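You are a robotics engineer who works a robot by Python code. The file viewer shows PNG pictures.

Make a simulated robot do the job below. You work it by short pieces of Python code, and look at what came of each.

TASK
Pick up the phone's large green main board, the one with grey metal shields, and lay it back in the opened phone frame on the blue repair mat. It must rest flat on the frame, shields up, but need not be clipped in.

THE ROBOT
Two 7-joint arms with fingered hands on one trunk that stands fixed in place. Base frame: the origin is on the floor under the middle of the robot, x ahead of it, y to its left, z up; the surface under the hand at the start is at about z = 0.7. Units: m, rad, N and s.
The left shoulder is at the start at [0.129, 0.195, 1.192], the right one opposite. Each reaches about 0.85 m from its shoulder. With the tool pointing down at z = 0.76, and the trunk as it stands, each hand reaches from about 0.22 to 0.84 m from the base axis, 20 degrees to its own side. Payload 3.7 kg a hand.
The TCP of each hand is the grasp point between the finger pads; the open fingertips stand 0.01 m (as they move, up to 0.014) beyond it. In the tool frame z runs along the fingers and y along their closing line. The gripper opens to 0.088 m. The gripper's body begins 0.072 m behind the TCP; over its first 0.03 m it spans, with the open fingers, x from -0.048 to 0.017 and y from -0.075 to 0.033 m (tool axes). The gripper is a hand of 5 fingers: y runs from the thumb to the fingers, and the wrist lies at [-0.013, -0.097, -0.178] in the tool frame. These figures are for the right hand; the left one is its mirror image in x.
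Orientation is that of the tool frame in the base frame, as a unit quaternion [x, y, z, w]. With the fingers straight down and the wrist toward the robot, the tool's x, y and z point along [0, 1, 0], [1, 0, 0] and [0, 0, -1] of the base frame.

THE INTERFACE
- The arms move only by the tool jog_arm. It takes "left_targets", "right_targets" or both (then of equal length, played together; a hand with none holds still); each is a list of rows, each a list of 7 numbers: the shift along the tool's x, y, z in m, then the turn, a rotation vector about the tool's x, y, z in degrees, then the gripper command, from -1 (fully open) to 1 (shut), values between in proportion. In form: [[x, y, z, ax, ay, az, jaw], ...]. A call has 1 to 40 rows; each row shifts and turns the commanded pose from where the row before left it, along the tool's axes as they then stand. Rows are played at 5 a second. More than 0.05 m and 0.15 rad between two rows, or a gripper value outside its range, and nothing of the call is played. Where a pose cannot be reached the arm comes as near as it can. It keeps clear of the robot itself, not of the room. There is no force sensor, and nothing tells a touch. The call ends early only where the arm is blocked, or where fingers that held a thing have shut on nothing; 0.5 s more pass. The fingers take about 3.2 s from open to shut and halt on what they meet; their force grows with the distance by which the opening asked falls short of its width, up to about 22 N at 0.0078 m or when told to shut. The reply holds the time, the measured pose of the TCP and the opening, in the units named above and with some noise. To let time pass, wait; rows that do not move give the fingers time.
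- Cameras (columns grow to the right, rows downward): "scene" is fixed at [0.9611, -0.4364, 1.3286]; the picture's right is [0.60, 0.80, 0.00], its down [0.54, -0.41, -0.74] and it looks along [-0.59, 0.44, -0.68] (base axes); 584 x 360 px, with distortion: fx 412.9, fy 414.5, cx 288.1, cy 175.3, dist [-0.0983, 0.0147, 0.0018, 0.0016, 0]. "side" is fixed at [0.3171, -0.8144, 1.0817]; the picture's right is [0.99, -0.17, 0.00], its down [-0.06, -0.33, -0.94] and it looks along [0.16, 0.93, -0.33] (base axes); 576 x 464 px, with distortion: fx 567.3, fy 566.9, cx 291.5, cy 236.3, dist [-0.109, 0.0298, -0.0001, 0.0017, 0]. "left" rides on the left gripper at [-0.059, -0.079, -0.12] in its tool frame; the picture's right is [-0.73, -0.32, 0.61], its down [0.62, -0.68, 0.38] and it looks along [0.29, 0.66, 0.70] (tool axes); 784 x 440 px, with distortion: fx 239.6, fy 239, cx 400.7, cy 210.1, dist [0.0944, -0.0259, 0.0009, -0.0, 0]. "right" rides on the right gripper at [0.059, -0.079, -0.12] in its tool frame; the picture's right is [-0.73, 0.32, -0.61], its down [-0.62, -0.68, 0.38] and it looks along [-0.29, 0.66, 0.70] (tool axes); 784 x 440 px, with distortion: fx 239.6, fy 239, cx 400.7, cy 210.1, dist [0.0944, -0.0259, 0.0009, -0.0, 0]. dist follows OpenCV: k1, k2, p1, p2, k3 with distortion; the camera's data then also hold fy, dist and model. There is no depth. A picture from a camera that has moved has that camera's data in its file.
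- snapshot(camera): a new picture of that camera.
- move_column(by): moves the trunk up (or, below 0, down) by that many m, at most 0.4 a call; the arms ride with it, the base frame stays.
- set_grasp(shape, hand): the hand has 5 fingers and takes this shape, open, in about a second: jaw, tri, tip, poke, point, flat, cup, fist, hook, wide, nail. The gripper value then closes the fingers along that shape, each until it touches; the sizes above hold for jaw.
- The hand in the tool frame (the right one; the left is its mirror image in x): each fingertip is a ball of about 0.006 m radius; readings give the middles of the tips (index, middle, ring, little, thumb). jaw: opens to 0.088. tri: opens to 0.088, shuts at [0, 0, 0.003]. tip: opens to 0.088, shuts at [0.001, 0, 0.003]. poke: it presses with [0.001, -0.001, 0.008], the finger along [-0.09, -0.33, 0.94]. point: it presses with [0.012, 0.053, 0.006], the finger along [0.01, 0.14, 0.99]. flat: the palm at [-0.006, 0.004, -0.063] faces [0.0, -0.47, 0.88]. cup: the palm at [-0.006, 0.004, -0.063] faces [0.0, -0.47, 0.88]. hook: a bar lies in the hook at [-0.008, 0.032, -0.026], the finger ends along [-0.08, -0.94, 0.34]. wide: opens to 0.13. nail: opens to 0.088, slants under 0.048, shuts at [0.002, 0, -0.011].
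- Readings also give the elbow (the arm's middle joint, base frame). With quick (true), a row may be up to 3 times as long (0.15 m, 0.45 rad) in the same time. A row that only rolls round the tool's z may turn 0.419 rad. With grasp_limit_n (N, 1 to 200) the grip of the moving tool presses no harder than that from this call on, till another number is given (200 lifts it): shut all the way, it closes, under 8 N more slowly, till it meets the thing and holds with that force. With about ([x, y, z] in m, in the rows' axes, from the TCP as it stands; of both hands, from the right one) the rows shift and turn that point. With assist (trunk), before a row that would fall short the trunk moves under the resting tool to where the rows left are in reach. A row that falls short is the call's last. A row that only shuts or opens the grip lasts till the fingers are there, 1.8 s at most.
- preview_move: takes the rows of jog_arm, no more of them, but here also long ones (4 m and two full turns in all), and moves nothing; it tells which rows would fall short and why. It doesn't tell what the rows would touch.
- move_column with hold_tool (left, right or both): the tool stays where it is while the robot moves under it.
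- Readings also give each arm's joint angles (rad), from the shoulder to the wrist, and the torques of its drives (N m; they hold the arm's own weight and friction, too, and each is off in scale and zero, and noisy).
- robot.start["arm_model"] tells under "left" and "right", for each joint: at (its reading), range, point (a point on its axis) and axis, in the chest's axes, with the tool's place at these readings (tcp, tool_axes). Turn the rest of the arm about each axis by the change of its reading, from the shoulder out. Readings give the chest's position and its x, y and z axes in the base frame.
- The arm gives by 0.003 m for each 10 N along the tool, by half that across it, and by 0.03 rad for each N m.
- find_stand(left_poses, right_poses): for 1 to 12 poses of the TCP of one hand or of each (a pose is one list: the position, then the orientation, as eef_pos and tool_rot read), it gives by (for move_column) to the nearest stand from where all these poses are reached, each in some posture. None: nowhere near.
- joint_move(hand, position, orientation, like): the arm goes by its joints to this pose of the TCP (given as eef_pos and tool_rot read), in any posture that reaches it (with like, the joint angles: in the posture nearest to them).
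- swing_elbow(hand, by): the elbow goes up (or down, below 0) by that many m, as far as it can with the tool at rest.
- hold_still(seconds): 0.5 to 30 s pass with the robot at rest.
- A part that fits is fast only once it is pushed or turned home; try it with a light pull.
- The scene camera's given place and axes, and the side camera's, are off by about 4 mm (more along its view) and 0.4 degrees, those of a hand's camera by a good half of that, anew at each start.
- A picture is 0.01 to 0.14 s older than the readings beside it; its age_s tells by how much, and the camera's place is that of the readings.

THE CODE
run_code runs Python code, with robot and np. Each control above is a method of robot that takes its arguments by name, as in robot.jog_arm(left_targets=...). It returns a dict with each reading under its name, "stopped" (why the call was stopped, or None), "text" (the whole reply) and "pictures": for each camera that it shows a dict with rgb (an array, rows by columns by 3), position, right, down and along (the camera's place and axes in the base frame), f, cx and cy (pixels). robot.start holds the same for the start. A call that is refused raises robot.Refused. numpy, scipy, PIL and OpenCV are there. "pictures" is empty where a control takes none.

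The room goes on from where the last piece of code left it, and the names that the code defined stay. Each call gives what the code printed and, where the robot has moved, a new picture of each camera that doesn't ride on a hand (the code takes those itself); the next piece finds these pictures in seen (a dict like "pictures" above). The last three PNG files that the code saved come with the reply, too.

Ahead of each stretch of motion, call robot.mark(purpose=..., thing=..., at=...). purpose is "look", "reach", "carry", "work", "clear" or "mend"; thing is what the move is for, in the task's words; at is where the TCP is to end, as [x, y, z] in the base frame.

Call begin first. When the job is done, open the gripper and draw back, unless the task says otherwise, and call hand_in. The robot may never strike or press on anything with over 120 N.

Request:
begin()

```text
The code runs in /workdir/runs/start0.
clock: 0.0
left_eef_pos: [0.5978, 0.003, 0.9782]
left_tool_rot: [0.707, 0.707, 0.0, 0.001]
left_finger_gap: 0.0878
left_shape: jaw
left_fingertips: [[-0.0048, 0.0487, 0.0018], [0.009, 0.0495, 0.0032], [0.0227, 0.0497, 0.0008], [0.0356, 0.0473, -0.0161], [0.0005, -0.05, 0.0012]]
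left_joint angles: [1.04, 0.159, -0.744, 1.93, 0.213, -1.908, 0.808]
left_joint torques: [14.18, -1.49, 4.73, 3.51, -0.29, 0.38, -0.15]
left_elbow: [0.3772, 0.2267, 0.9694]
right_eef_pos: [0.4748, -0.3632, 0.9782]
right_tool_rot: [0.708, 0.707, 0.0, 0.0]
right_finger_gap: 0.0879
right_shape: jaw
right_fingertips: [[0.0053, 0.0491, 0.0021], [-0.0085, 0.0505, 0.0033], [-0.0224, 0.0504, 0.0006], [-0.0359, 0.0482, -0.0159], [0.0, -0.0494, 0.001]]
right_joint angles: [-0.271, 1.267, 0.562, 2.327, -2.119, 1.21, -2.527]
right_joint torques: [5.99, 11.49, 6.36, 1.88, -0.01, -0.57, 0.03]
right_elbow: [0.1058, -0.5181, 1.1051]
trunk travel left (down, up): [-0.212, 0.204]
chest position: [0.1101, -0.0001, 1.1962]
chest axes: [[0.9639, 0.0002, -0.2663], [-0.0002, 1.0, 0.0], [0.2663, 0.0001, 0.9639]]
at 0 s; pictures: scene, side
```

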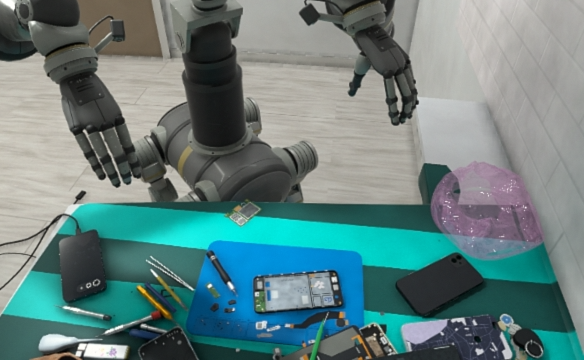

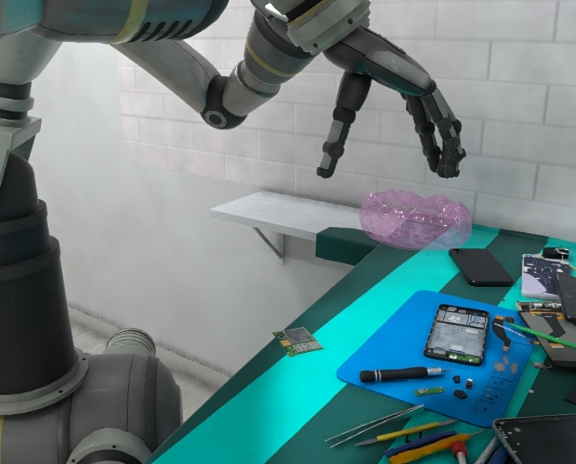

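```python
import cv2, json
from PIL import Image
print(robot.start.keys())
print(robot.start['arm_model'])
P={}
for c in ['scene','side','left','right']:
    r=robot.snapshot(camera=c)
    P[c]=r['pictures'][c]
    print(c,{k:v for k,v in P[c].items() if k!='rgb'})
def crop(p,x0,y0,x1,y1,s,name):
    im=Image.fromarray(p['rgb']).crop((x0,y0,x1,y1)).resize(((x1-x0)*s,(y1-y0)*s),Image.BICUBIC); im.save(name)
crop(P['scene'],170,180,390,360,5,'a.png')
crop(P['side'],250,280,550,440,4,'b.png')
Image.fromarray(np.vstack([P['left']['rgb'],P['right']['rgb']])).save('c.png')
```

```text
dict_keys(['stopped', 'text', 'clock', 'left_eef_pos', 'left_tool_rot', 'left_finger_gap', 'left_shape', 'left_fingertips', 'left_joint angles', 'left_joint torques', 'left_elbow', 'right_eef_pos', 'right_tool_rot', 'right_finger_gap', 'right_shape', 'right_fingertips', 'right_joint angles', 'right_joint torques', 'right_elbow', 'trunk travel left (down, up)', 'chest position', 'chest axes', 'pictures', 'arm_model'])
{'left': {'at': [1.04039, 0.159, -0.74403, 1.93051, 0.21363, -1.90834, 0.80739], 'range': [[-1.15192, 2.96706], [-0.40143, 2.56563], [-2.56563, 2.56563], [0.03491, 2.51327], [-2.86234, 2.86234], [-2.00713, 2.00713], [-3.00197, 3.00197]], 'point': [[0.02, 0.125, 0.0], [0.02, 0.195, 0.0], [0.105, 0.2108, -0.0499], [0.3174, 0.2277, -0.1488], [0.3595, 0.158, -0.0861], [0.3877, 0.0156, 0.0641], [0.4313, 0.0156, 0.0306]], 'axis': [[0.0, -1.0, 0.0], [0.5059, 0.0, 0.8626], [-0.8517, -0.1584, 0.4995], [-0.2421, -0.7264, -0.6432], [-0.1352, 0.6817, -0.719], [-0.4403, -0.6914, -0.5728], [-0.7927, -0.0001, 0.6096]], 'slides': [False, False, False, False, False, False, False], 'tcp': [0.5285, 0.003, -0.0815], 'tool_axes': [[-0.0002, 1.0, 0.0], [0.9639, 0.0001, 0.2662], [0.2662, 0.0, -0.9639]]},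 'right': {'at': [-0.26983, 1.26798, 0.56252, 2.32722, -2.119, 1.20951, -2.52741], 'range': [[-1.15192, 2.96706], [-0.40143, 2.56563], [-2.56563, 2.56563], [0.03491, 2.51327], [-2.86234, 2.86234], [-2.00713, 2.00713], [-3.00197, 3.00197]], 'point': [[0.02, -0.125, 0.0], [0.02, -0.195, 0.0], [0.0121, -0.2903, -0.0287], [0.0221, -0.5174, -0.0877], [0.1133, -0.4885, -0.0502], [0.2691, -0.3758, 0.0313], [0.3127, -0.3758, -0.0022]], 'axis': [[0.0, -1.0, 0.0], [-0.9638, 0.0, 0.2666], [-0.0795, -0.9545, -0.2874], [-0.2988, -0.2523, 0.9204], [0.7462, 0.5395, 0.3901], [-0.352, 0.8171, -0.4566], [0.7923, 0.0004, -0.6101]], 'slides': [False, False, False, False, False, False, False], 'tcp': [0.4098, -0.3631, -0.1144], 'tool_axes': [[-0.0005, 1.0, 0.0], [0.9641, 0.0005, 0.2656], [0.2656, 0.0001, -0.9641]]}}
scene {'position': array([ 0.9611, -0.4364,  1.3286]), 'right': array([0.6038, 0.7972, 0.    ]), 'down': array([ 0.5395, -0.4086, -0.7362]), 'along': array([-0.5869,  0.4445, -0.6767]), 'f': 412.9, 'cx': 288.1, 'cy': 175.3, 'fy': 414.5, 'dist': array([-0.0983,  0.0147,  0.0018,  0.0016,  0.    ]), 'model': 'radial', 'age_s': 0.071}
side {'position': array([ 0.3171, -0.8144,  1.0817]), 'right': array([ 0.9851, -0.1719,  0.    ]), 'down': array([-0.0572, -0.3276, -0.9431]), 'along': array([ 0.1621,  0.9291, -0.3325]), 'f': 567.3, 'cx': 291.5, 'cy': 236.3, 'fy': 566.9, 'dist': array([-1.09e-01,  2.98e-02, -1.00e-04,  1.70e-03,  0.00e+00]), 'model': 'radial', 'age_s': 0.081}
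left {'position': array([ 0.518 , -0.0558,  1.0978]), 'right': array([-0.3222, -0.7265, -0.607 ]), 'down': array([-0.6816,  0.623 , -0.3838]), 'along': array([ 0.6569,  0.2902, -0.6959]), 'f': 239.6, 'cx': 400.7, 'cy': 210.1, 'fy': 239.0, 'dist': array([ 0.0944, -0.0259,  0.0009, -0.    ,  0.    ]), 'model': 'radial', 'age_s': 0.1}
right {'position': array([ 0.3955, -0.3036,  1.0975]), 'right': array([ 0.3229, -0.7254,  0.6078]), 'down': array([-0.6813, -0.6239, -0.3827]), 'along': array([ 0.657 , -0.2905, -0.6958]), 'f': 239.6, 'cx': 400.7, 'cy': 210.1, 'fy': 239.0, 'dist': array([ 0.0944, -0.0259,  0.0009, -0.    ,  0.    ]), 'model': 'radial', 'age_s': 0.068}
at 0 s; pictures: a.png, b.png, c.png
```

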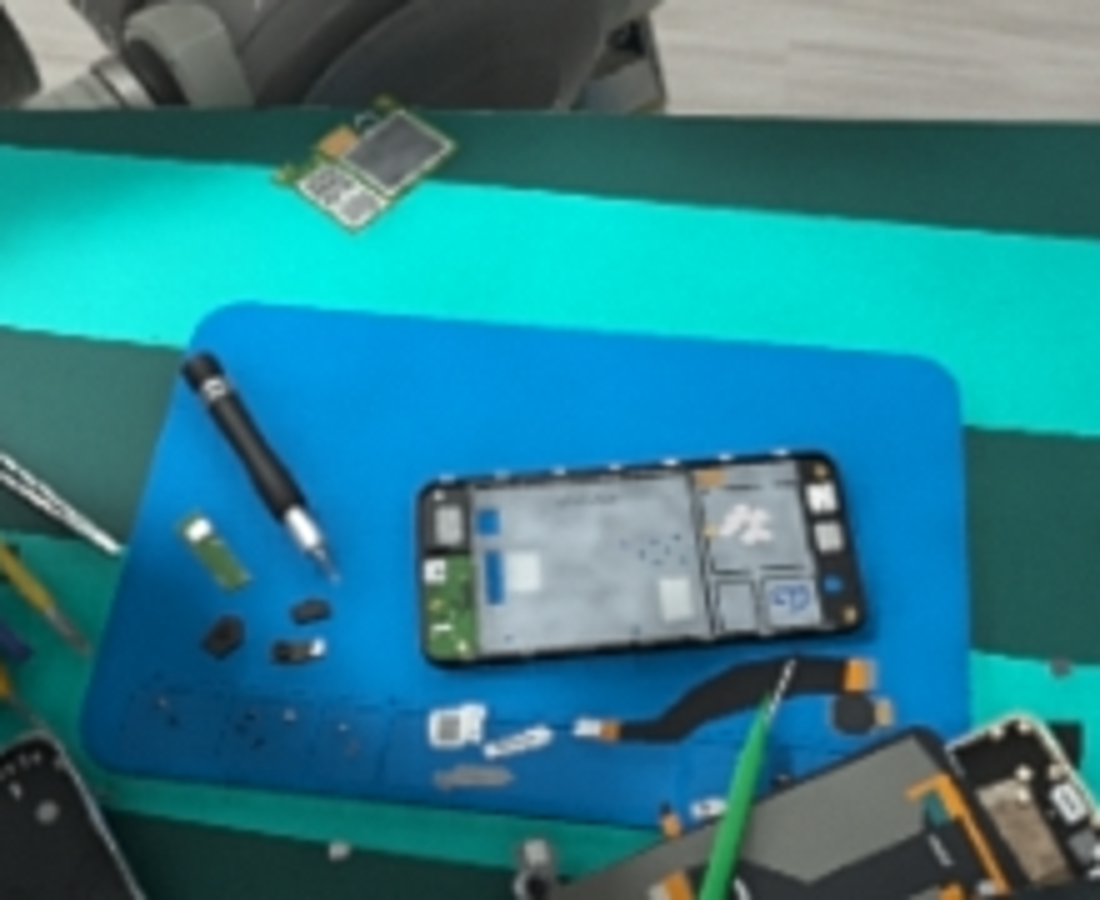

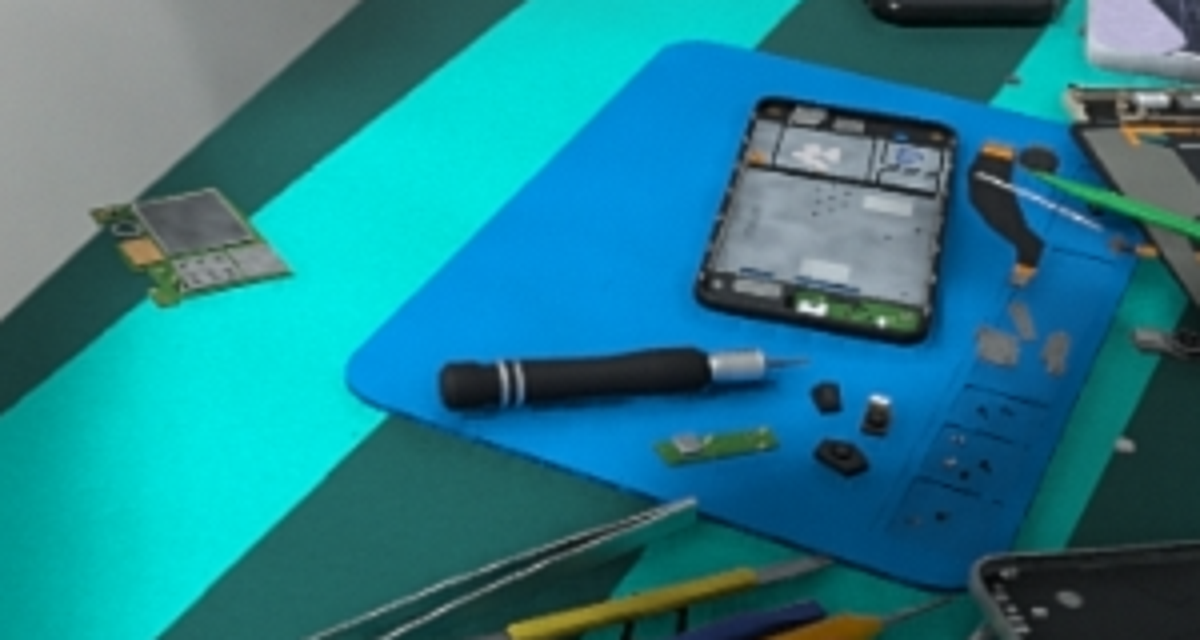

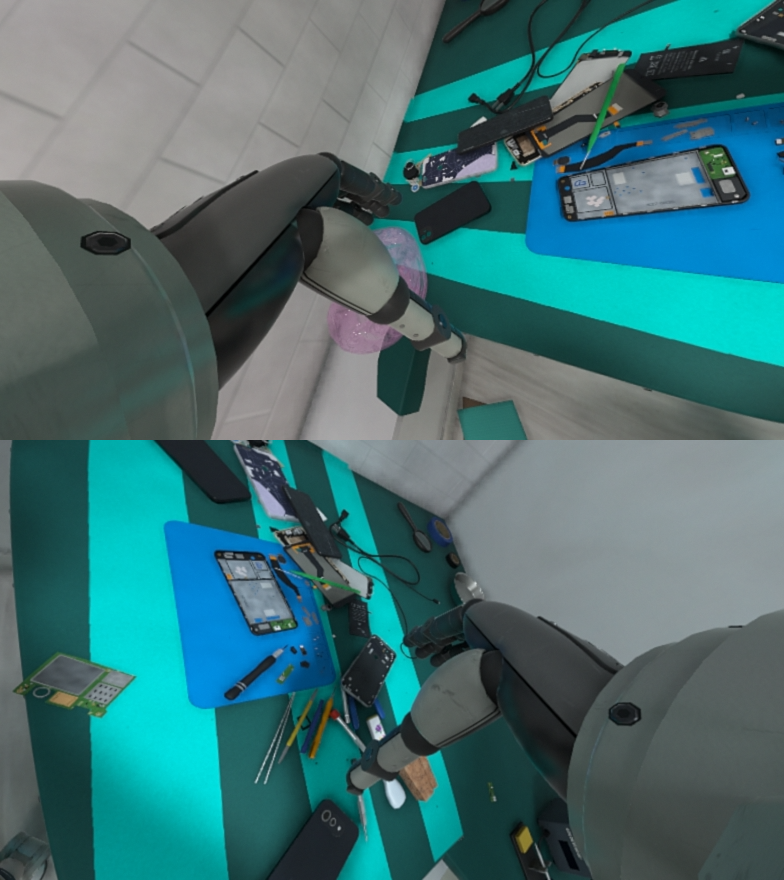

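```python
def Kof(p): return np.array([[p['f'],0,p['cx']],[0,p['fy'],p['cy']],[0,0,1.]])
def Rof(p): return np.array([p['right'],p['down'],p['along']])
def ray(p,u,v):
    n=cv2.undistortPointsIter(np.array([[[u,v]]],float),Kof(p),np.array(p['dist'],float),None,None,(3,100,1e-9))[0,0]
    d=Rof(p).T@np.array([n[0],n[1],1.]); return np.array(p['position']),d/np.linalg.norm(d)
def proj(p,X):
    X=np.asarray(X,float).reshape(-1,3)
    c=(X-p['position'])@Rof(p).T
    x=c[:,0]/c[:,2];y=c[:,1]/c[:,2];r2=x*x+y*y
    k1,k2,p1,p2,k3=p['dist']
    f=1+k1*r2+k2*r2*r2+k3*r2**3
    xd=x*f+2*p1*x*y+p2*(r2+2*x*x); yd=y*f+p1*(r2+2*y*y)+2*p2*x*y
    return np.stack([p['f']*xd+p['cx'],p['fy']*yd+p['cy']],1)
def onz(p,u,v,z):
    o,d=ray(p,u,v); return o+d*(z-o[2])/d[2]
def tri(obs):
    A=np.zeros((3,3));b=np.zeros(3)
    for p,u,v in obs:
        o,d=ray(p,u,v);M=np.eye(3)-np.outer(d,d);A+=M;b+=M@o
    X=np.linalg.solve(A,b)
    return X,[np.round(proj(p,X)[0]-[u,v],1) for p,u,v in obs]
def avg(cam,n=8):
    ps=[robot.snapshot(camera=cam)['pictures'][cam] for i in range(n)]
    q=dict(ps[-1]); q['rgb']=np.mean([p['rgb'].astype(float) for p in ps],0).round().astype(np.uint8)
    for k in ['position','right','down','along']: q[k]=np.mean([p[k] for p in ps],0)
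    return q
P={c:avg(c) for c in ['scene','side','left','right']}
crop(P['scene'],215,190,275,235,16,'a.png')
crop(P['side'],265,318,335,365,14,'b.png')
crop(P['right'],0,195,150,295,7,'c.png')
```

```text
at 0 s; pictures: a.png, b.png, c.png
```

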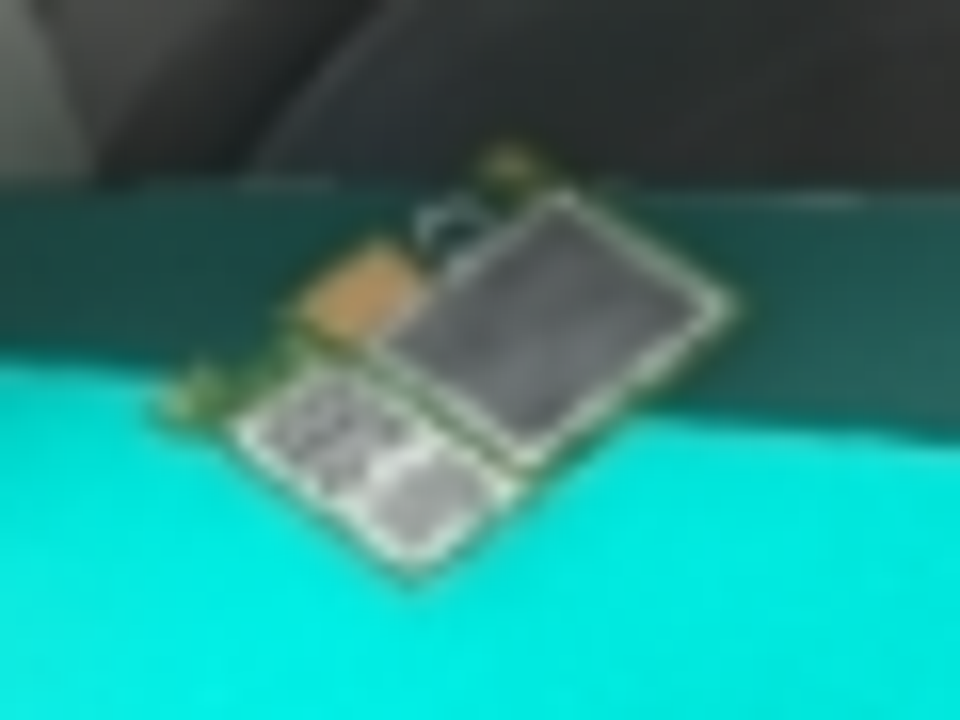

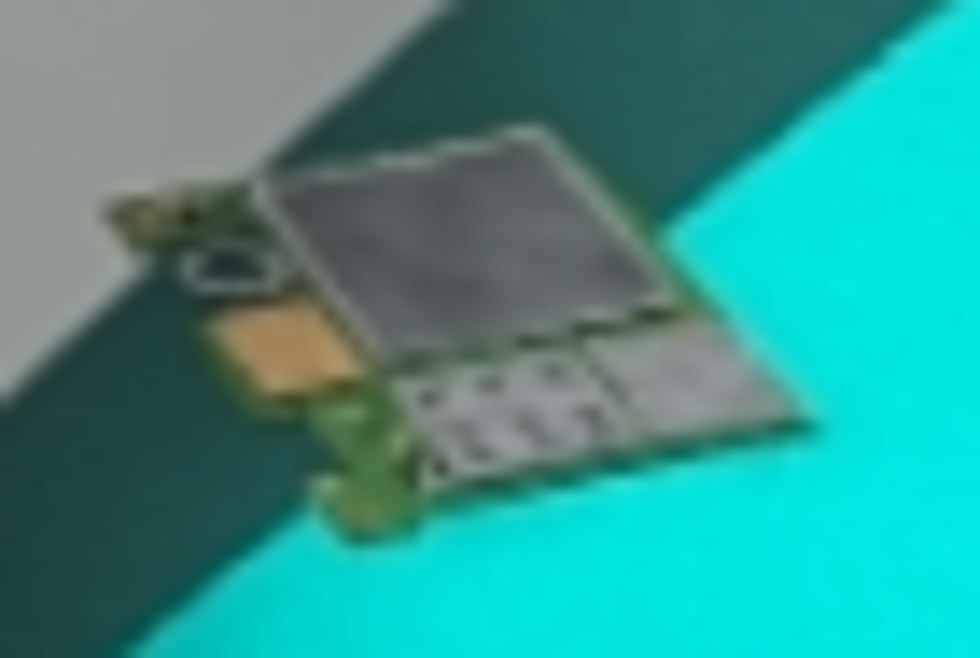

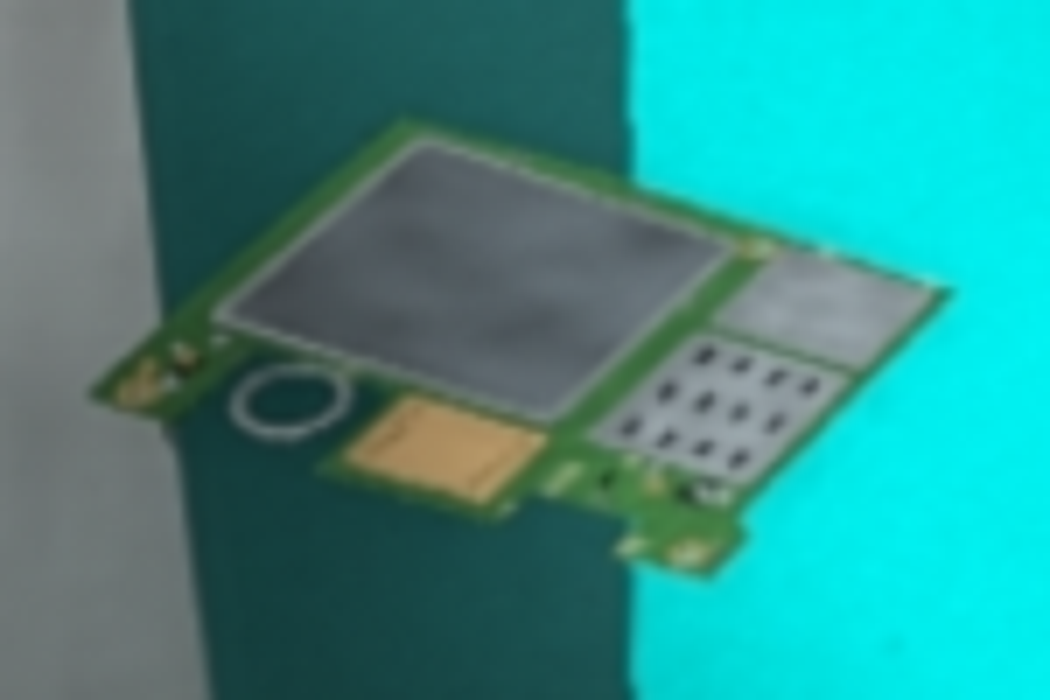

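```python
def cp(x0,y0,s): return lambda X,Y:(x0+X/s-0.5,y0+Y/s-0.5)
a=cp(215,190,16);b=cp(265,318,14);c=cp(0,195,7)
pts={'shA':[(560,193),(255,180),(212,318)],'shB':[(732,303),(542,127),(422,135)],'shC':[(525,468),(685,303),(738,245)],'shD':[(370,345),(385,362),(550,425)],'corner':[(412,585),(822,428),(957,290)],'ear1':[(507,165),(145,220),(140,385)],'ear2':[(187,400),(365,513),(688,552)],'orange':[(365,295),(288,348),(445,448)]}
for k,v in pts.items():
    ob=[(P['scene'],*a(*v[0])),(P['side'],*b(*v[1])),(P['right'],*c(*v[2]))]
    X,e=tri(ob);print(k,X.round(4),e, tri(ob[:2])[0].round(4), tri([ob[0],ob[2]])[0].round(4), tri(ob[1:])[0].round(4))
crop(P['scene'],245,260,355,322,10,'a.png')
crop(P['side'],410,295,505,375,10,'b.png')
crop(P['left'],545,130,765,235,5,'c.png')
```

```text
shA [ 0.4257 -0.1347  0.6983] [array([-0.4, -1.7]), array([1.6, 2.5]), array([-0.8, -1.4])] [ 0.426  -0.1337  0.6983] [ 0.4255 -0.1339  0.6926] [ 0.4237 -0.1387  0.7046]
shB [ 0.4559 -0.1279  0.698 ] [array([-0.5, -1.5]), array([1.8, 2.3]), array([-1.4, -1.3])] [ 0.456  -0.1265  0.6978] [ 0.4563 -0.1274  0.6933] [ 0.4536 -0.1322  0.7043]
shC [ 0.4628 -0.1639  0.6975] [array([-0.2, -1.9]), array([1.8, 2.5]), array([-0.3, -0.8])] [ 0.463  -0.1632  0.6974] [ 0.4631 -0.1635  0.6924] [ 0.4605 -0.1666  0.7031]
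shD [ 0.4326 -0.1692  0.6971] [array([-0.6, -1.6]), array([1.7, 2.5]), array([-1.2, -1.5])] [ 0.4329 -0.1678  0.6968] [ 0.4326 -0.1688  0.6916] [ 0.4306 -0.1729  0.7033]
corner [ 0.471  -0.1864  0.6968] [array([-0.3, -1.4]), array([1.8, 2. ]), array([-0.9, -0.6])] [ 0.4709 -0.1854  0.6965] [ 0.4717 -0.1864  0.6932] [ 0.469  -0.1887  0.7015]
ear1 [ 0.415  -0.1362  0.6958] [array([-0.3, -1.7]), array([2. , 2.4]), array([-1.3, -0.7])] [ 0.4149 -0.1351  0.6955] [ 0.4153 -0.1357  0.6908] [ 0.4133 -0.1395  0.7016]
ear2 [ 0.4264 -0.1934  0.6962] [array([-0.6, -1.4]), array([1.7, 2.2]), array([-1.4, -1.3])] [ 0.4265 -0.1918  0.6958] [ 0.4265 -0.1932  0.6916] [ 0.4246 -0.1965  0.7016]
orange [ 0.4245 -0.1644  0.6967] [array([-0.4, -1.7]), array([2. , 2.4]), array([-1.2, -0.8])] [ 0.4244 -0.1633  0.6964] [ 0.4247 -0.1641  0.6917] [ 0.4227 -0.1675  0.7024]
at 0 s; pictures: a.png, b.png, c.png
```

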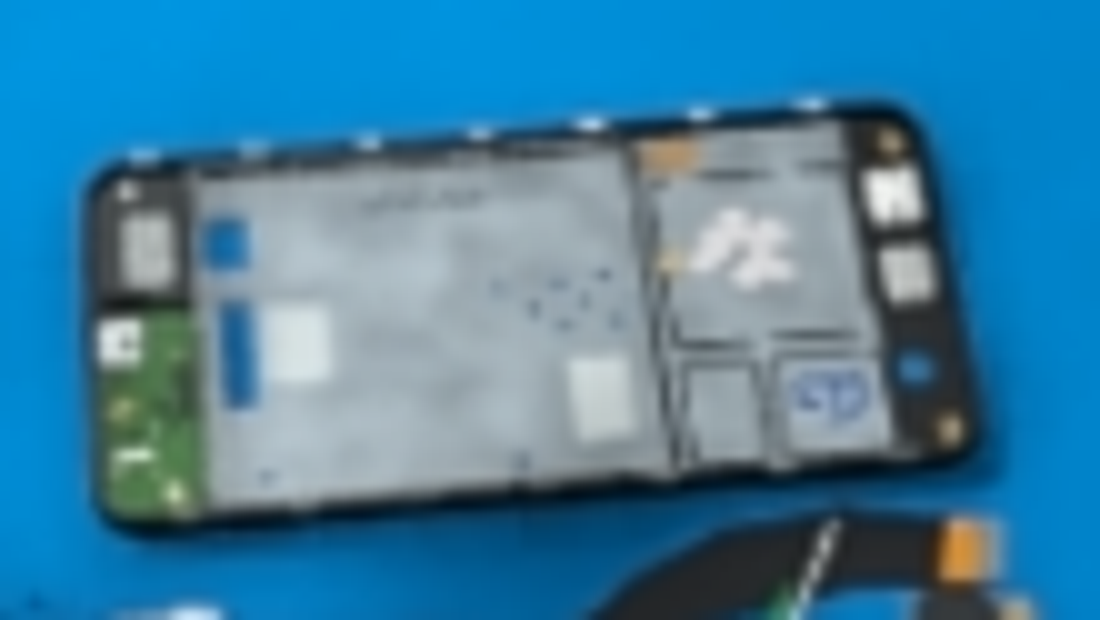

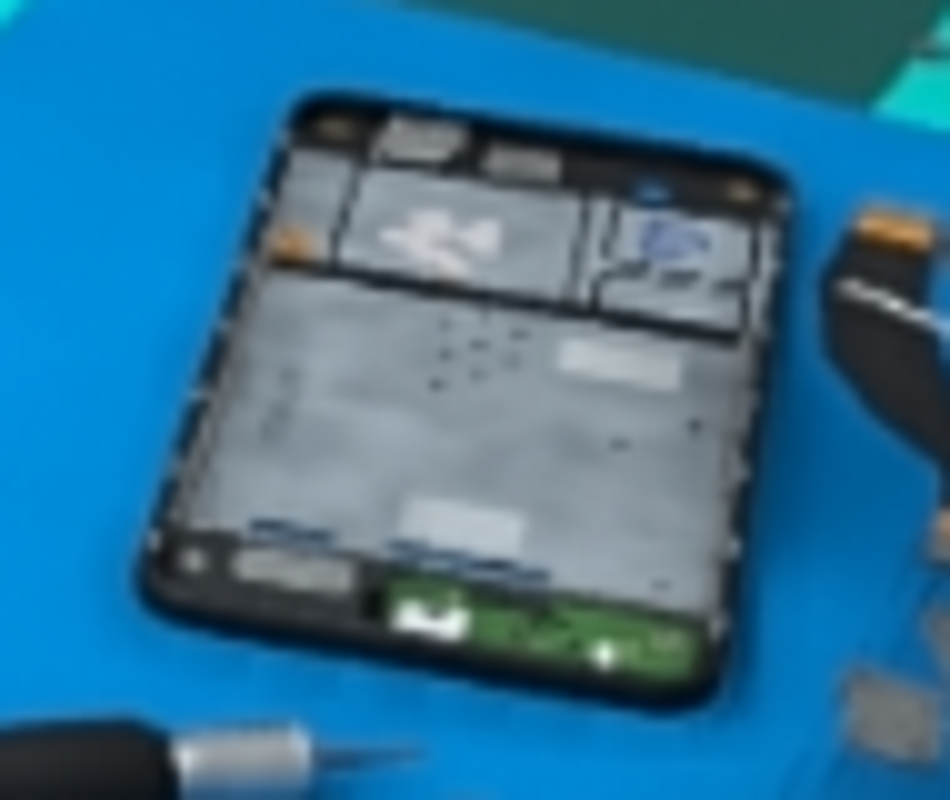

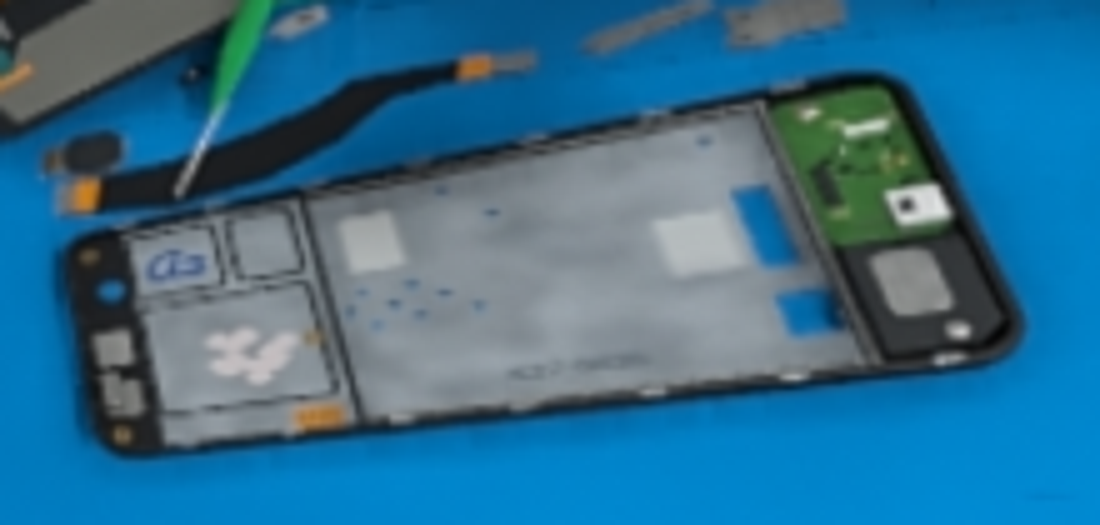

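```python
def ortho(p,z,x0,x1,y0,y1,res=0.0005):
    # image: up = +x, left = +y
    xs=np.arange(x1,x0,-res); ys=np.arange(y1,y0,-res)
    XX,YY=np.meshgrid(xs,ys,indexing='ij')
    uv=proj(p,np.stack([XX.ravel(),YY.ravel(),np.full(XX.size,z)],1)).astype(np.float32)
    return cv2.remap(p['rgb'],uv[:,0].reshape(XX.shape),uv[:,1].reshape(XX.shape),cv2.INTER_CUBIC)
ims=[ortho(P[c],0.697,0.35,0.8,-0.35,0.15,0.0008) for c in ['scene','side','left','right']]
Image.fromarray(np.vstack([np.hstack(ims[:2]),np.hstack(ims[2:])])).save('a.png')
crop(P['right'],200,95,315,205,9,'b.png')
```

```text
at 0 s; pictures: a.png, b.png
```

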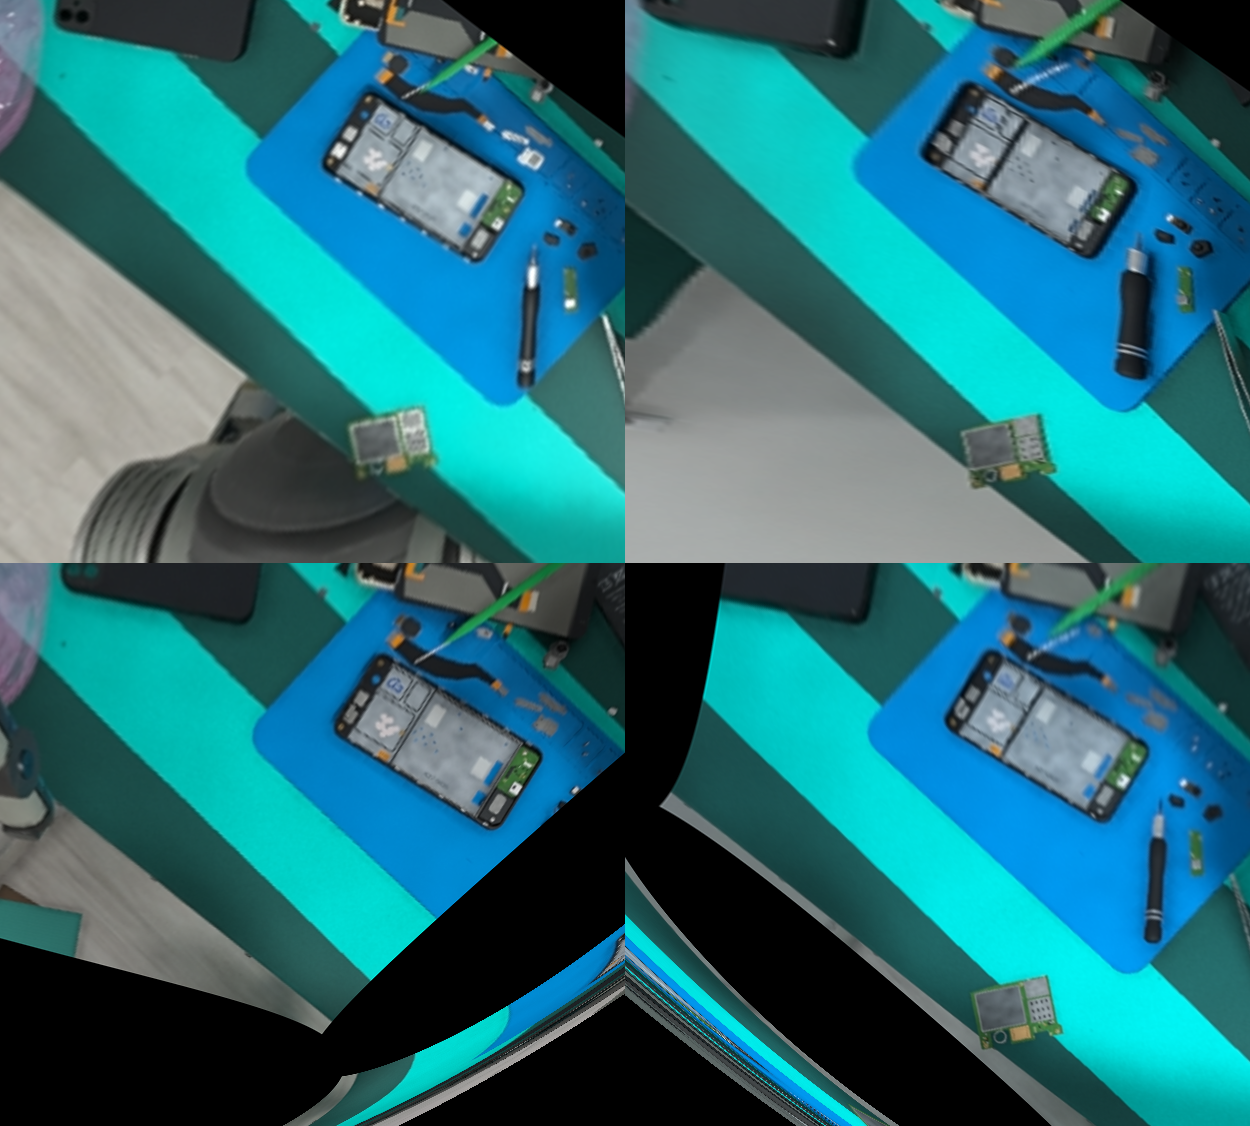

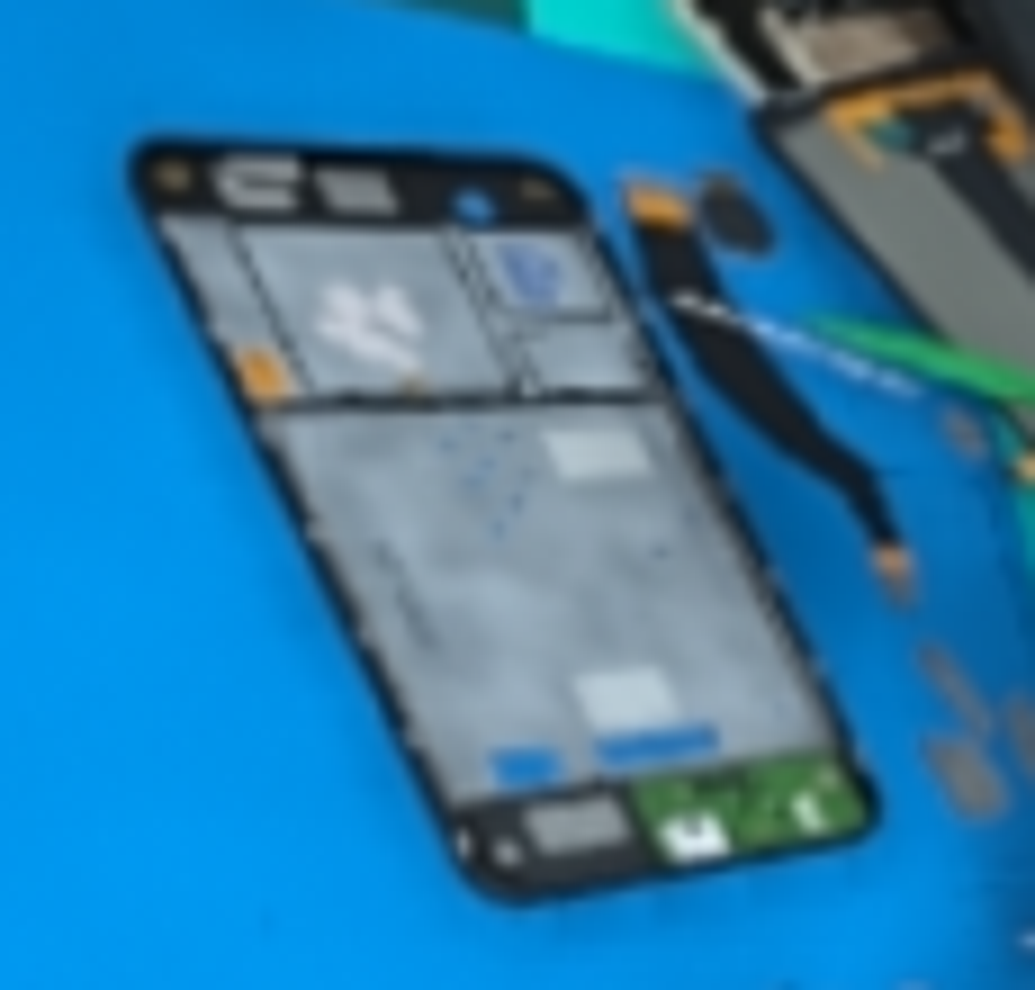

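```python
from scipy.spatial.transform import Rotation as Rot
from scipy.optimize import least_squares
S0=robot.start
def tips(r,h):
    R=Rot.from_quat(r[h+'_tool_rot']).as_matrix()
    return np.array(r[h+'_eef_pos'])+np.array(r[h+'_fingertips'])@R.T
def cropm(p,x0,y0,x1,y1,s,X=None,rad=None):
    im=np.array(Image.fromarray(p['rgb']).crop((x0,y0,x1,y1)).resize(((x1-x0)*s,(y1-y0)*s),Image.BICUBIC))
    if X is not None:
        X=np.asarray(X).reshape(-1,3)
        for Xi,(u,v) in zip(X,proj(p,X)):
            c=(int(round((u+.5-x0)*s)),int(round((v+.5-y0)*s)))
            cv2.circle(im,c,2,(255,0,0),-1)
            if rad:
                d=Xi-p['position'];d/=np.linalg.norm(d);e1=np.cross(d,[0,0,1.]);e1/=np.linalg.norm(e1);e2=np.cross(d,e1)
                t=np.linspace(0,6.283,40)[:,None]
                q=proj(p,Xi+rad*(np.cos(t)*e1+np.sin(t)*e2))
                cv2.polylines(im,[np.round((q+.5-[x0,y0])*s).astype(np.int32)],True,(255,0,0),1)
    return im
TL=tips(S0,'left');TR=tips(S0,'right')
Image.fromarray(np.hstack([cropm(P['scene'],80,130,160,200,7,TR,0.006),cropm(P['scene'],340,65,425,135,7,TL,0.006)])).save('a.png')
Image.fromarray(cropm(P['side'],305,120,475,190,7,TL,0.006)).save('b.png')
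Image.fromarray(np.hstack([cropm(P['left'],350,170,480,380,4,TL,0.006),cropm(P['right'],330,160,460,370,4,TR,0.006)])).save('c.png')
print(robot.snapshot(camera='right').keys())
```

```text
dict_keys(['stopped', 'text', 'taken', 'pictures'])
at 0 s; pictures: a.png, b.png, c.png
```

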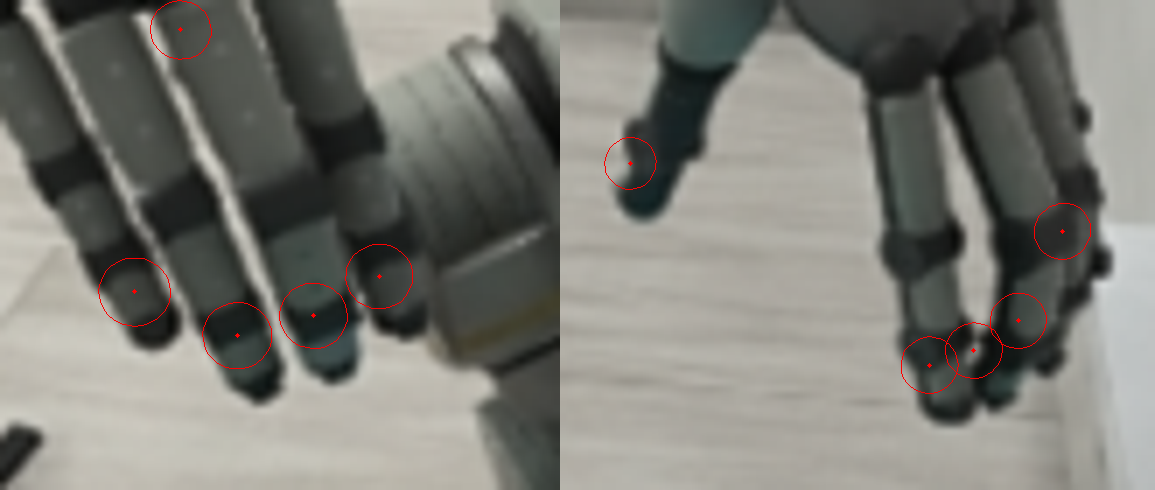

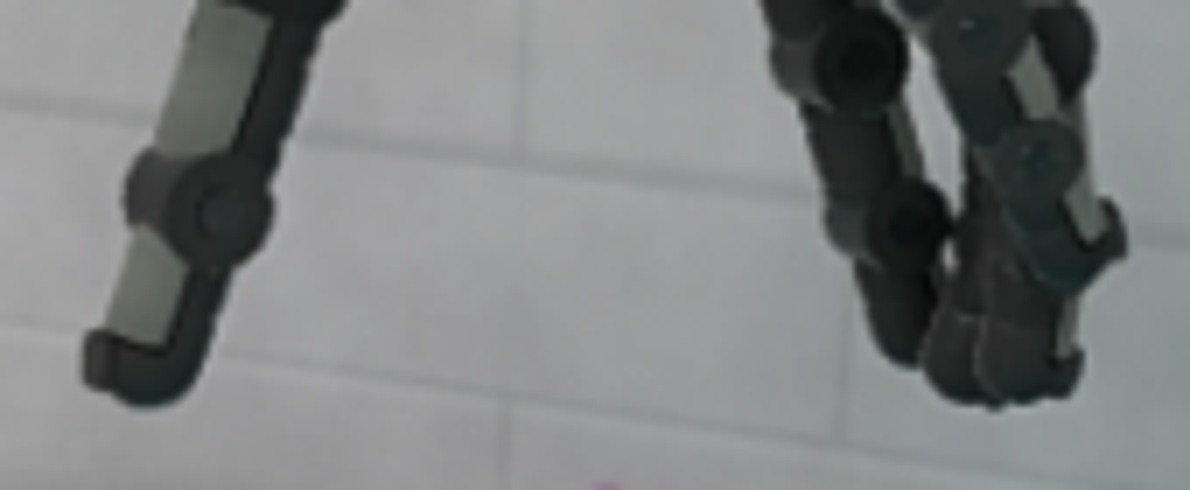

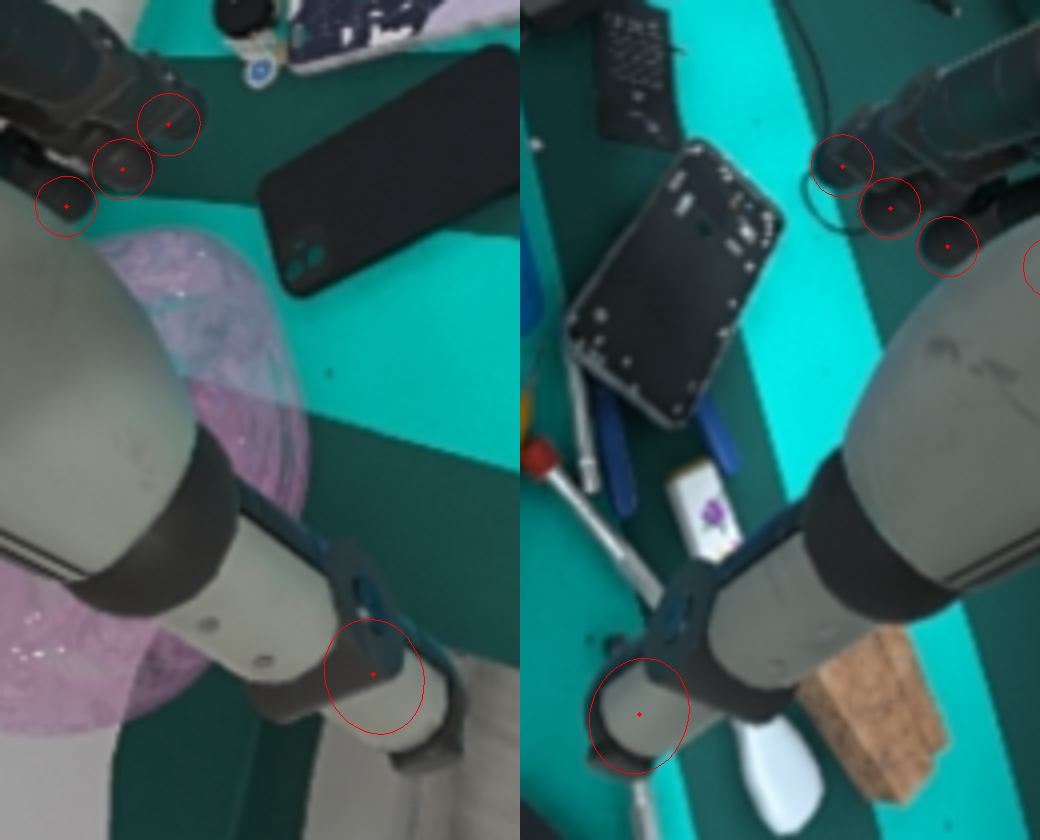

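```python
obs=[]  # (view, name, u, v, sigma)
for k,v in pts.items():
    for cam,f,xy in zip(['scene','side','right'],[a,b,c],v): obs.append((cam,k,*f(*xy),0.5))
fs={'scene':cp(245,260,10),'side':cp(410,295,10),'left':cp(545,130,5),'right':cp(200,95,9)}
fp={'brL':[(888,142),(335,128),(122,434),(172,177)],'brR':[(950,430),(741,190),(90,257),(537,189)],'hole':[(914,368),(650,190),(111,291),(474,206)],'forange':[(668,155),(292,245),(318,416),(263,373)],'wp1':[(600,398),(620,363),(372,241),(597,453)],'spscrew':[(127,190),(192,560),(958,329),(508,851)],'spmetal':[(148,250),(295,570),(913,283),(578,822)],'bsq':[(226,243),(292,533),(810,313),(526,766)],'met2':[(907,272),(522,160),(113,347),(358,190)]}
for k,v in fp.items():
    for cam,xy in zip(['scene','side','left','right'],v): obs.append((cam,k,*fs[cam](*xy),0.4))
def adj(p,x):
    q=dict(p); R=Rot.from_rotvec(x[3:6]).as_matrix()@Rof(p)   # in camera axes
    q['right'],q['down'],q['along']=R; q['position']=p['position']+Rof(p).T@x[:3]; return q
cams=['scene','side','left','right']
V={c:(c,P[c]) for c in cams}
known=[]
f=cp(80,130,7); known+=[('scene',TR[0],*f(147,316),1.5),('scene',TR[1],*f(251,368),1.5),('scene',TR[2],*f(328,348),1.5),('scene',TR[3],*f(394,306),1.5)]
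f=cp(340,65,7); known+=[('scene',TL[4],*f(643-560,192),1.5),('scene',TL[0],*f(946-560,394),1.5)]
f=cp(305,120,7); known+=[('side',TR[4],*f(148,358),1.5),('side',TR[2],*f(1022,353),3)]
Image.fromarray(cropm(P['side'],305,120,475,190,7,TR,0.006)).save('b.png')
def BA(obs,known,verbose=True):
    names=sorted({o[1] for o in obs})
    X0=np.array([tri([(V[o[0]][1],o[2],o[3]) for o in obs if o[1]==n])[0] for n in names])
    def unpack(x):
        C={c:x[6*i:6*i+6] for i,c in enumerate(cams)}
        return C,{v:adj(V[v][1],C[V[v][0]]) for v in V},dict(zip(names,x[24:].reshape(-1,3)))
    def res(x):
        C,Q,X=unpack(x);r=[]
        for v,n,u,w,s in obs: r+=list((proj(Q[v],X[n])[0]-[u,w])/s)
        for v,Xk,u,w,s in known: r+=list((proj(Q[v],Xk)[0]-[u,w])/s)
        for c in cams:
            k=1 if c in('scene','side') else 0.6
            r+=list(C[c]/(k*np.array([.003,.003,.005,.005,.005,.005])))
        return np.array(r)
    s=least_squares(res,np.r_[np.zeros(24),X0.ravel()],x_scale=1e-3,loss='soft_l1',f_scale=2)
    C,Q,X=unpack(s.x); cov=np.linalg.inv(s.jac.T@s.jac); sd=np.sqrt(np.diag(cov))
    if verbose:
        for c in cams: print(c,(C[c][:3]*1e3).round(1),np.degrees(C[c][3:]).round(2))
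        for i,n in enumerate(names): print(n,X[n].round(4),(sd[24+3*i:27+3*i]*1e3).round(1))
        print('rms',np.sqrt(np.mean(s.fun**2)), s.fun[2*len(obs):-24].round(1))
    return C,Q,X
C,Q,X=BA(obs,[])
C,Q,X=BA(obs,known[:-1])
```

```text
scene [-0.9 -2.2 -0.9] [-0.24  0.24  0.14]
side [-0.1  0.1  2.4] [ 0.07 -0.2  -0.03]
left [0.1 0.6 6.9] [0.14 0.1  0.1 ]
right [ 1.4  0.4 -1.2] [ 0.09 -0.09 -0.15]
brL [ 0.6681 -0.1171  0.7059] [2.2 1.7 3.2]
brR [ 0.7175 -0.1473  0.706 ] [2.3 1.7 3.2]
bsq [ 0.6136 -0.2239  0.7055] [2.  1.6 3. ]
corner [ 0.4702 -0.1894  0.7012] [1.8 1.8 3.3]
ear1 [ 0.4148 -0.1398  0.7008] [1.8 2.  3.6]
ear2 [ 0.4258 -0.1968  0.701 ] [1.8 1.8 3.4]
forange [ 0.6465 -0.1502  0.7058] [2.1 1.7 3.1]
hole [ 0.705  -0.1439  0.7055] [2.3 1.7 3.2]
met2 [ 0.6904 -0.1326  0.7062] [2.3 1.7 3.2]
orange [ 0.424  -0.1678  0.7016] [1.8 1.9 3.5]
shA [ 0.4251 -0.1384  0.7033] [1.8 2.  3.6]
shB [ 0.4552 -0.1319  0.7029] [1.8 2.  3.5]
shC [ 0.4619 -0.1669  0.7021] [1.8 1.8 3.4]
shD [ 0.4319 -0.1728  0.702 ] [1.8 1.9 3.5]
spmetal [ 0.6083 -0.2369  0.7085] [2.  1.6 3. ]
spscrew [ 0.5966 -0.2329  0.7089] [1.9 1.6 3. ]
wp1 [ 0.6769 -0.1903  0.7054] [2.2 1.6 3.1]
rms 0.4117623972921228 []
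scene [-0.8 -2.8 -1.9] [-0.29  0.26  0.12]
side [-0.7 -1.   1.9] [ 0.06 -0.2  -0.08]
left [-0.3  0.6  5.7] [0.14 0.11 0.1 ]
right [ 1.7  0.3 -2.4] [ 0.09 -0.09 -0.16]
brL [ 0.6675 -0.117   0.707 ] [1.3 1.5 2. ]
brR [ 0.717  -0.1472  0.7071] [1.4 1.5 2. ]
bsq [ 0.6131 -0.2238  0.7066] [1.2 1.4 1.8]
corner [ 0.4696 -0.1893  0.7025] [1.3 1.5 2. ]
ear1 [ 0.4142 -0.1397  0.7023] [1.3 1.7 2.2]
ear2 [ 0.4252 -0.1967  0.7024] [1.3 1.6 2. ]
forange [ 0.646  -0.15    0.7069] [1.2 1.4 1.9]
hole [ 0.7045 -0.1438  0.7066] [1.3 1.4 2. ]
met2 [ 0.6898 -0.1325  0.7074] [1.3 1.4 1.9]
orange [ 0.4234 -0.1677  0.7031] [1.3 1.6 2.1]
shA [ 0.4245 -0.1383  0.7047] [1.3 1.7 2.1]
shB [ 0.4546 -0.1318  0.7043] [1.3 1.7 2.1]
shC [ 0.4613 -0.1668  0.7034] [1.3 1.6 2. ]
shD [ 0.4313 -0.1727  0.7034] [1.3 1.6 2.1]
spmetal [ 0.6077 -0.2367  0.7097] [1.2 1.4 1.8]
spscrew [ 0.596  -0.2327  0.7101] [1.2 1.4 1.7]
wp1 [ 0.6764 -0.1902  0.7065] [1.3 1.4 1.9]
rms 2.793551922393343 [ 24.2  -1.2   8.1  -2.4  -6.5   1.4 -22.5   1.3   0.3   0.   -0.1   0.1
  -0.2  -0.4]
at 0 s; pictures: b.png
```

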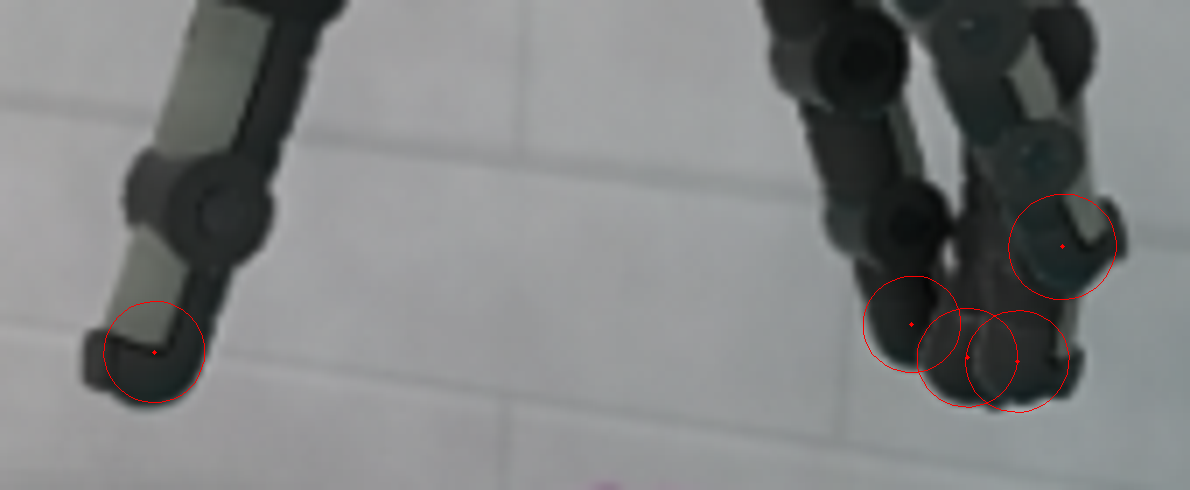

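```python
known=[]
f=cp(80,130,7); known+=[('scene',TR[3],*f(147,316),1.5),('scene',TR[2],*f(251,368),1.5),('scene',TR[1],*f(328,348),1.5),('scene',TR[0],*f(394,306),1.5)]
f=cp(340,65,7); known+=[('scene',TL[4],*f(643-560,192),1.5),('scene',TL[0],*f(946-560,394),1.5)]
f=cp(305,120,7); known+=[('side',TR[4],*f(148,358),1.5),('side',TR[3],*f(1064,243),1.5)]
C,Q,X=BA(obs,known)
def orthoR(p,c,ang,w,h,res=0.0001,grid=0.01):
    # centre c (3), image up = heading ang
    up=np.array([np.cos(ang),np.sin(ang),0]);rt=np.array([np.sin(ang),-np.cos(ang),0])
    vs=np.arange(h/2,-h/2,-res);us=np.arange(-w/2,w/2,res)
    VV,UU=np.meshgrid(vs,us,indexing='ij')
    uv=proj(p,np.asarray(c)+UU.ravel()[:,None]*rt+VV.ravel()[:,None]*up).astype(np.float32)
    im=cv2.remap(p['rgb'],uv[:,0].reshape(VV.shape),uv[:,1].reshape(VV.shape),cv2.INTER_CUBIC)
    if grid:
        for i in range(-20,21):
            for j in range(-20,21):
                cv2.circle(im,(int(round((w/2+i*grid)/res)),int(round((h/2+j*grid)/res))),3 if i==j==0 else 1,(255,0,0),-1)
    return im
e=X['ear1']-X['ear2'];print('ears',np.linalg.norm(e),np.degrees(np.arctan2(e[1],e[0])))
e=X['brR']-X['brL'];print('bosses',np.linalg.norm(e),np.degrees(np.arctan2(e[1],e[0])))
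ab=np.radians(191.5);af=np.radians(58.5)
row1=np.hstack([orthoR(Q[c],[0.4425,-0.162,0.7025],ab,0.09,0.09,0.0002) for c in['scene','side','right']])
row2=np.hstack([orthoR(Q[c],[0.681,-0.151,0.7068],af,0.09,0.09,0.0002) for c in['scene','left','right']])
Image.fromarray(np.vstack([row1,row2])).save('a.png')
```

```text
scene [-0.3 -3.2  0.6] [-0.28  0.26  0.11]
side [-0.7 -0.8  3.8] [ 0.03 -0.2  -0.05]
left [-0.2  0.9  6.2] [0.15 0.11 0.08]
right [ 1.1 -0.  -2.2] [ 0.09 -0.06 -0.18]
brL [ 0.6672 -0.1165  0.7075] [1.2 1.3 1.8]
brR [ 0.7165 -0.1467  0.7075] [1.3 1.2 1.8]
bsq [ 0.6128 -0.223   0.707 ] [1.1 1.1 1.6]
corner [ 0.4696 -0.1886  0.7028] [1.2 1.3 1.9]
ear1 [ 0.4144 -0.1391  0.7025] [1.3 1.4 2.1]
ear2 [ 0.4253 -0.196   0.7026] [1.3 1.3 2. ]
forange [ 0.6456 -0.1495  0.7073] [1.2 1.2 1.7]
hole [ 0.704  -0.1433  0.7071] [1.3 1.2 1.8]
met2 [ 0.6893 -0.132   0.7078] [1.2 1.3 1.8]
orange [ 0.4235 -0.167   0.7032] [1.3 1.3 2. ]
shA [ 0.4246 -0.1377  0.7049] [1.3 1.4 2.1]
shB [ 0.4547 -0.1312  0.7045] [1.2 1.4 2. ]
shC [ 0.4613 -0.1661  0.7037] [1.2 1.3 2. ]
shD [ 0.4314 -0.1721  0.7036] [1.2 1.3 2. ]
spmetal [ 0.6075 -0.236   0.71  ] [1.1 1.1 1.6]
spscrew [ 0.5958 -0.232   0.7104] [1.1 1.1 1.6]
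wp1 [ 0.6759 -0.1896  0.7069] [1.2 1.2 1.7]
rms 0.40399819595027686 [ 0.3  0.5  0.1 -0.3  0.  -0.4  0.  -0.1  0.3 -0.1 -0.   0.  -0.1 -0.5
 -0.2  0.3]
ears 0.05794519279903915 100.88312107500789
bosses 0.057810033353862554 -31.48944952277258
at 0 s; pictures: a.png
```

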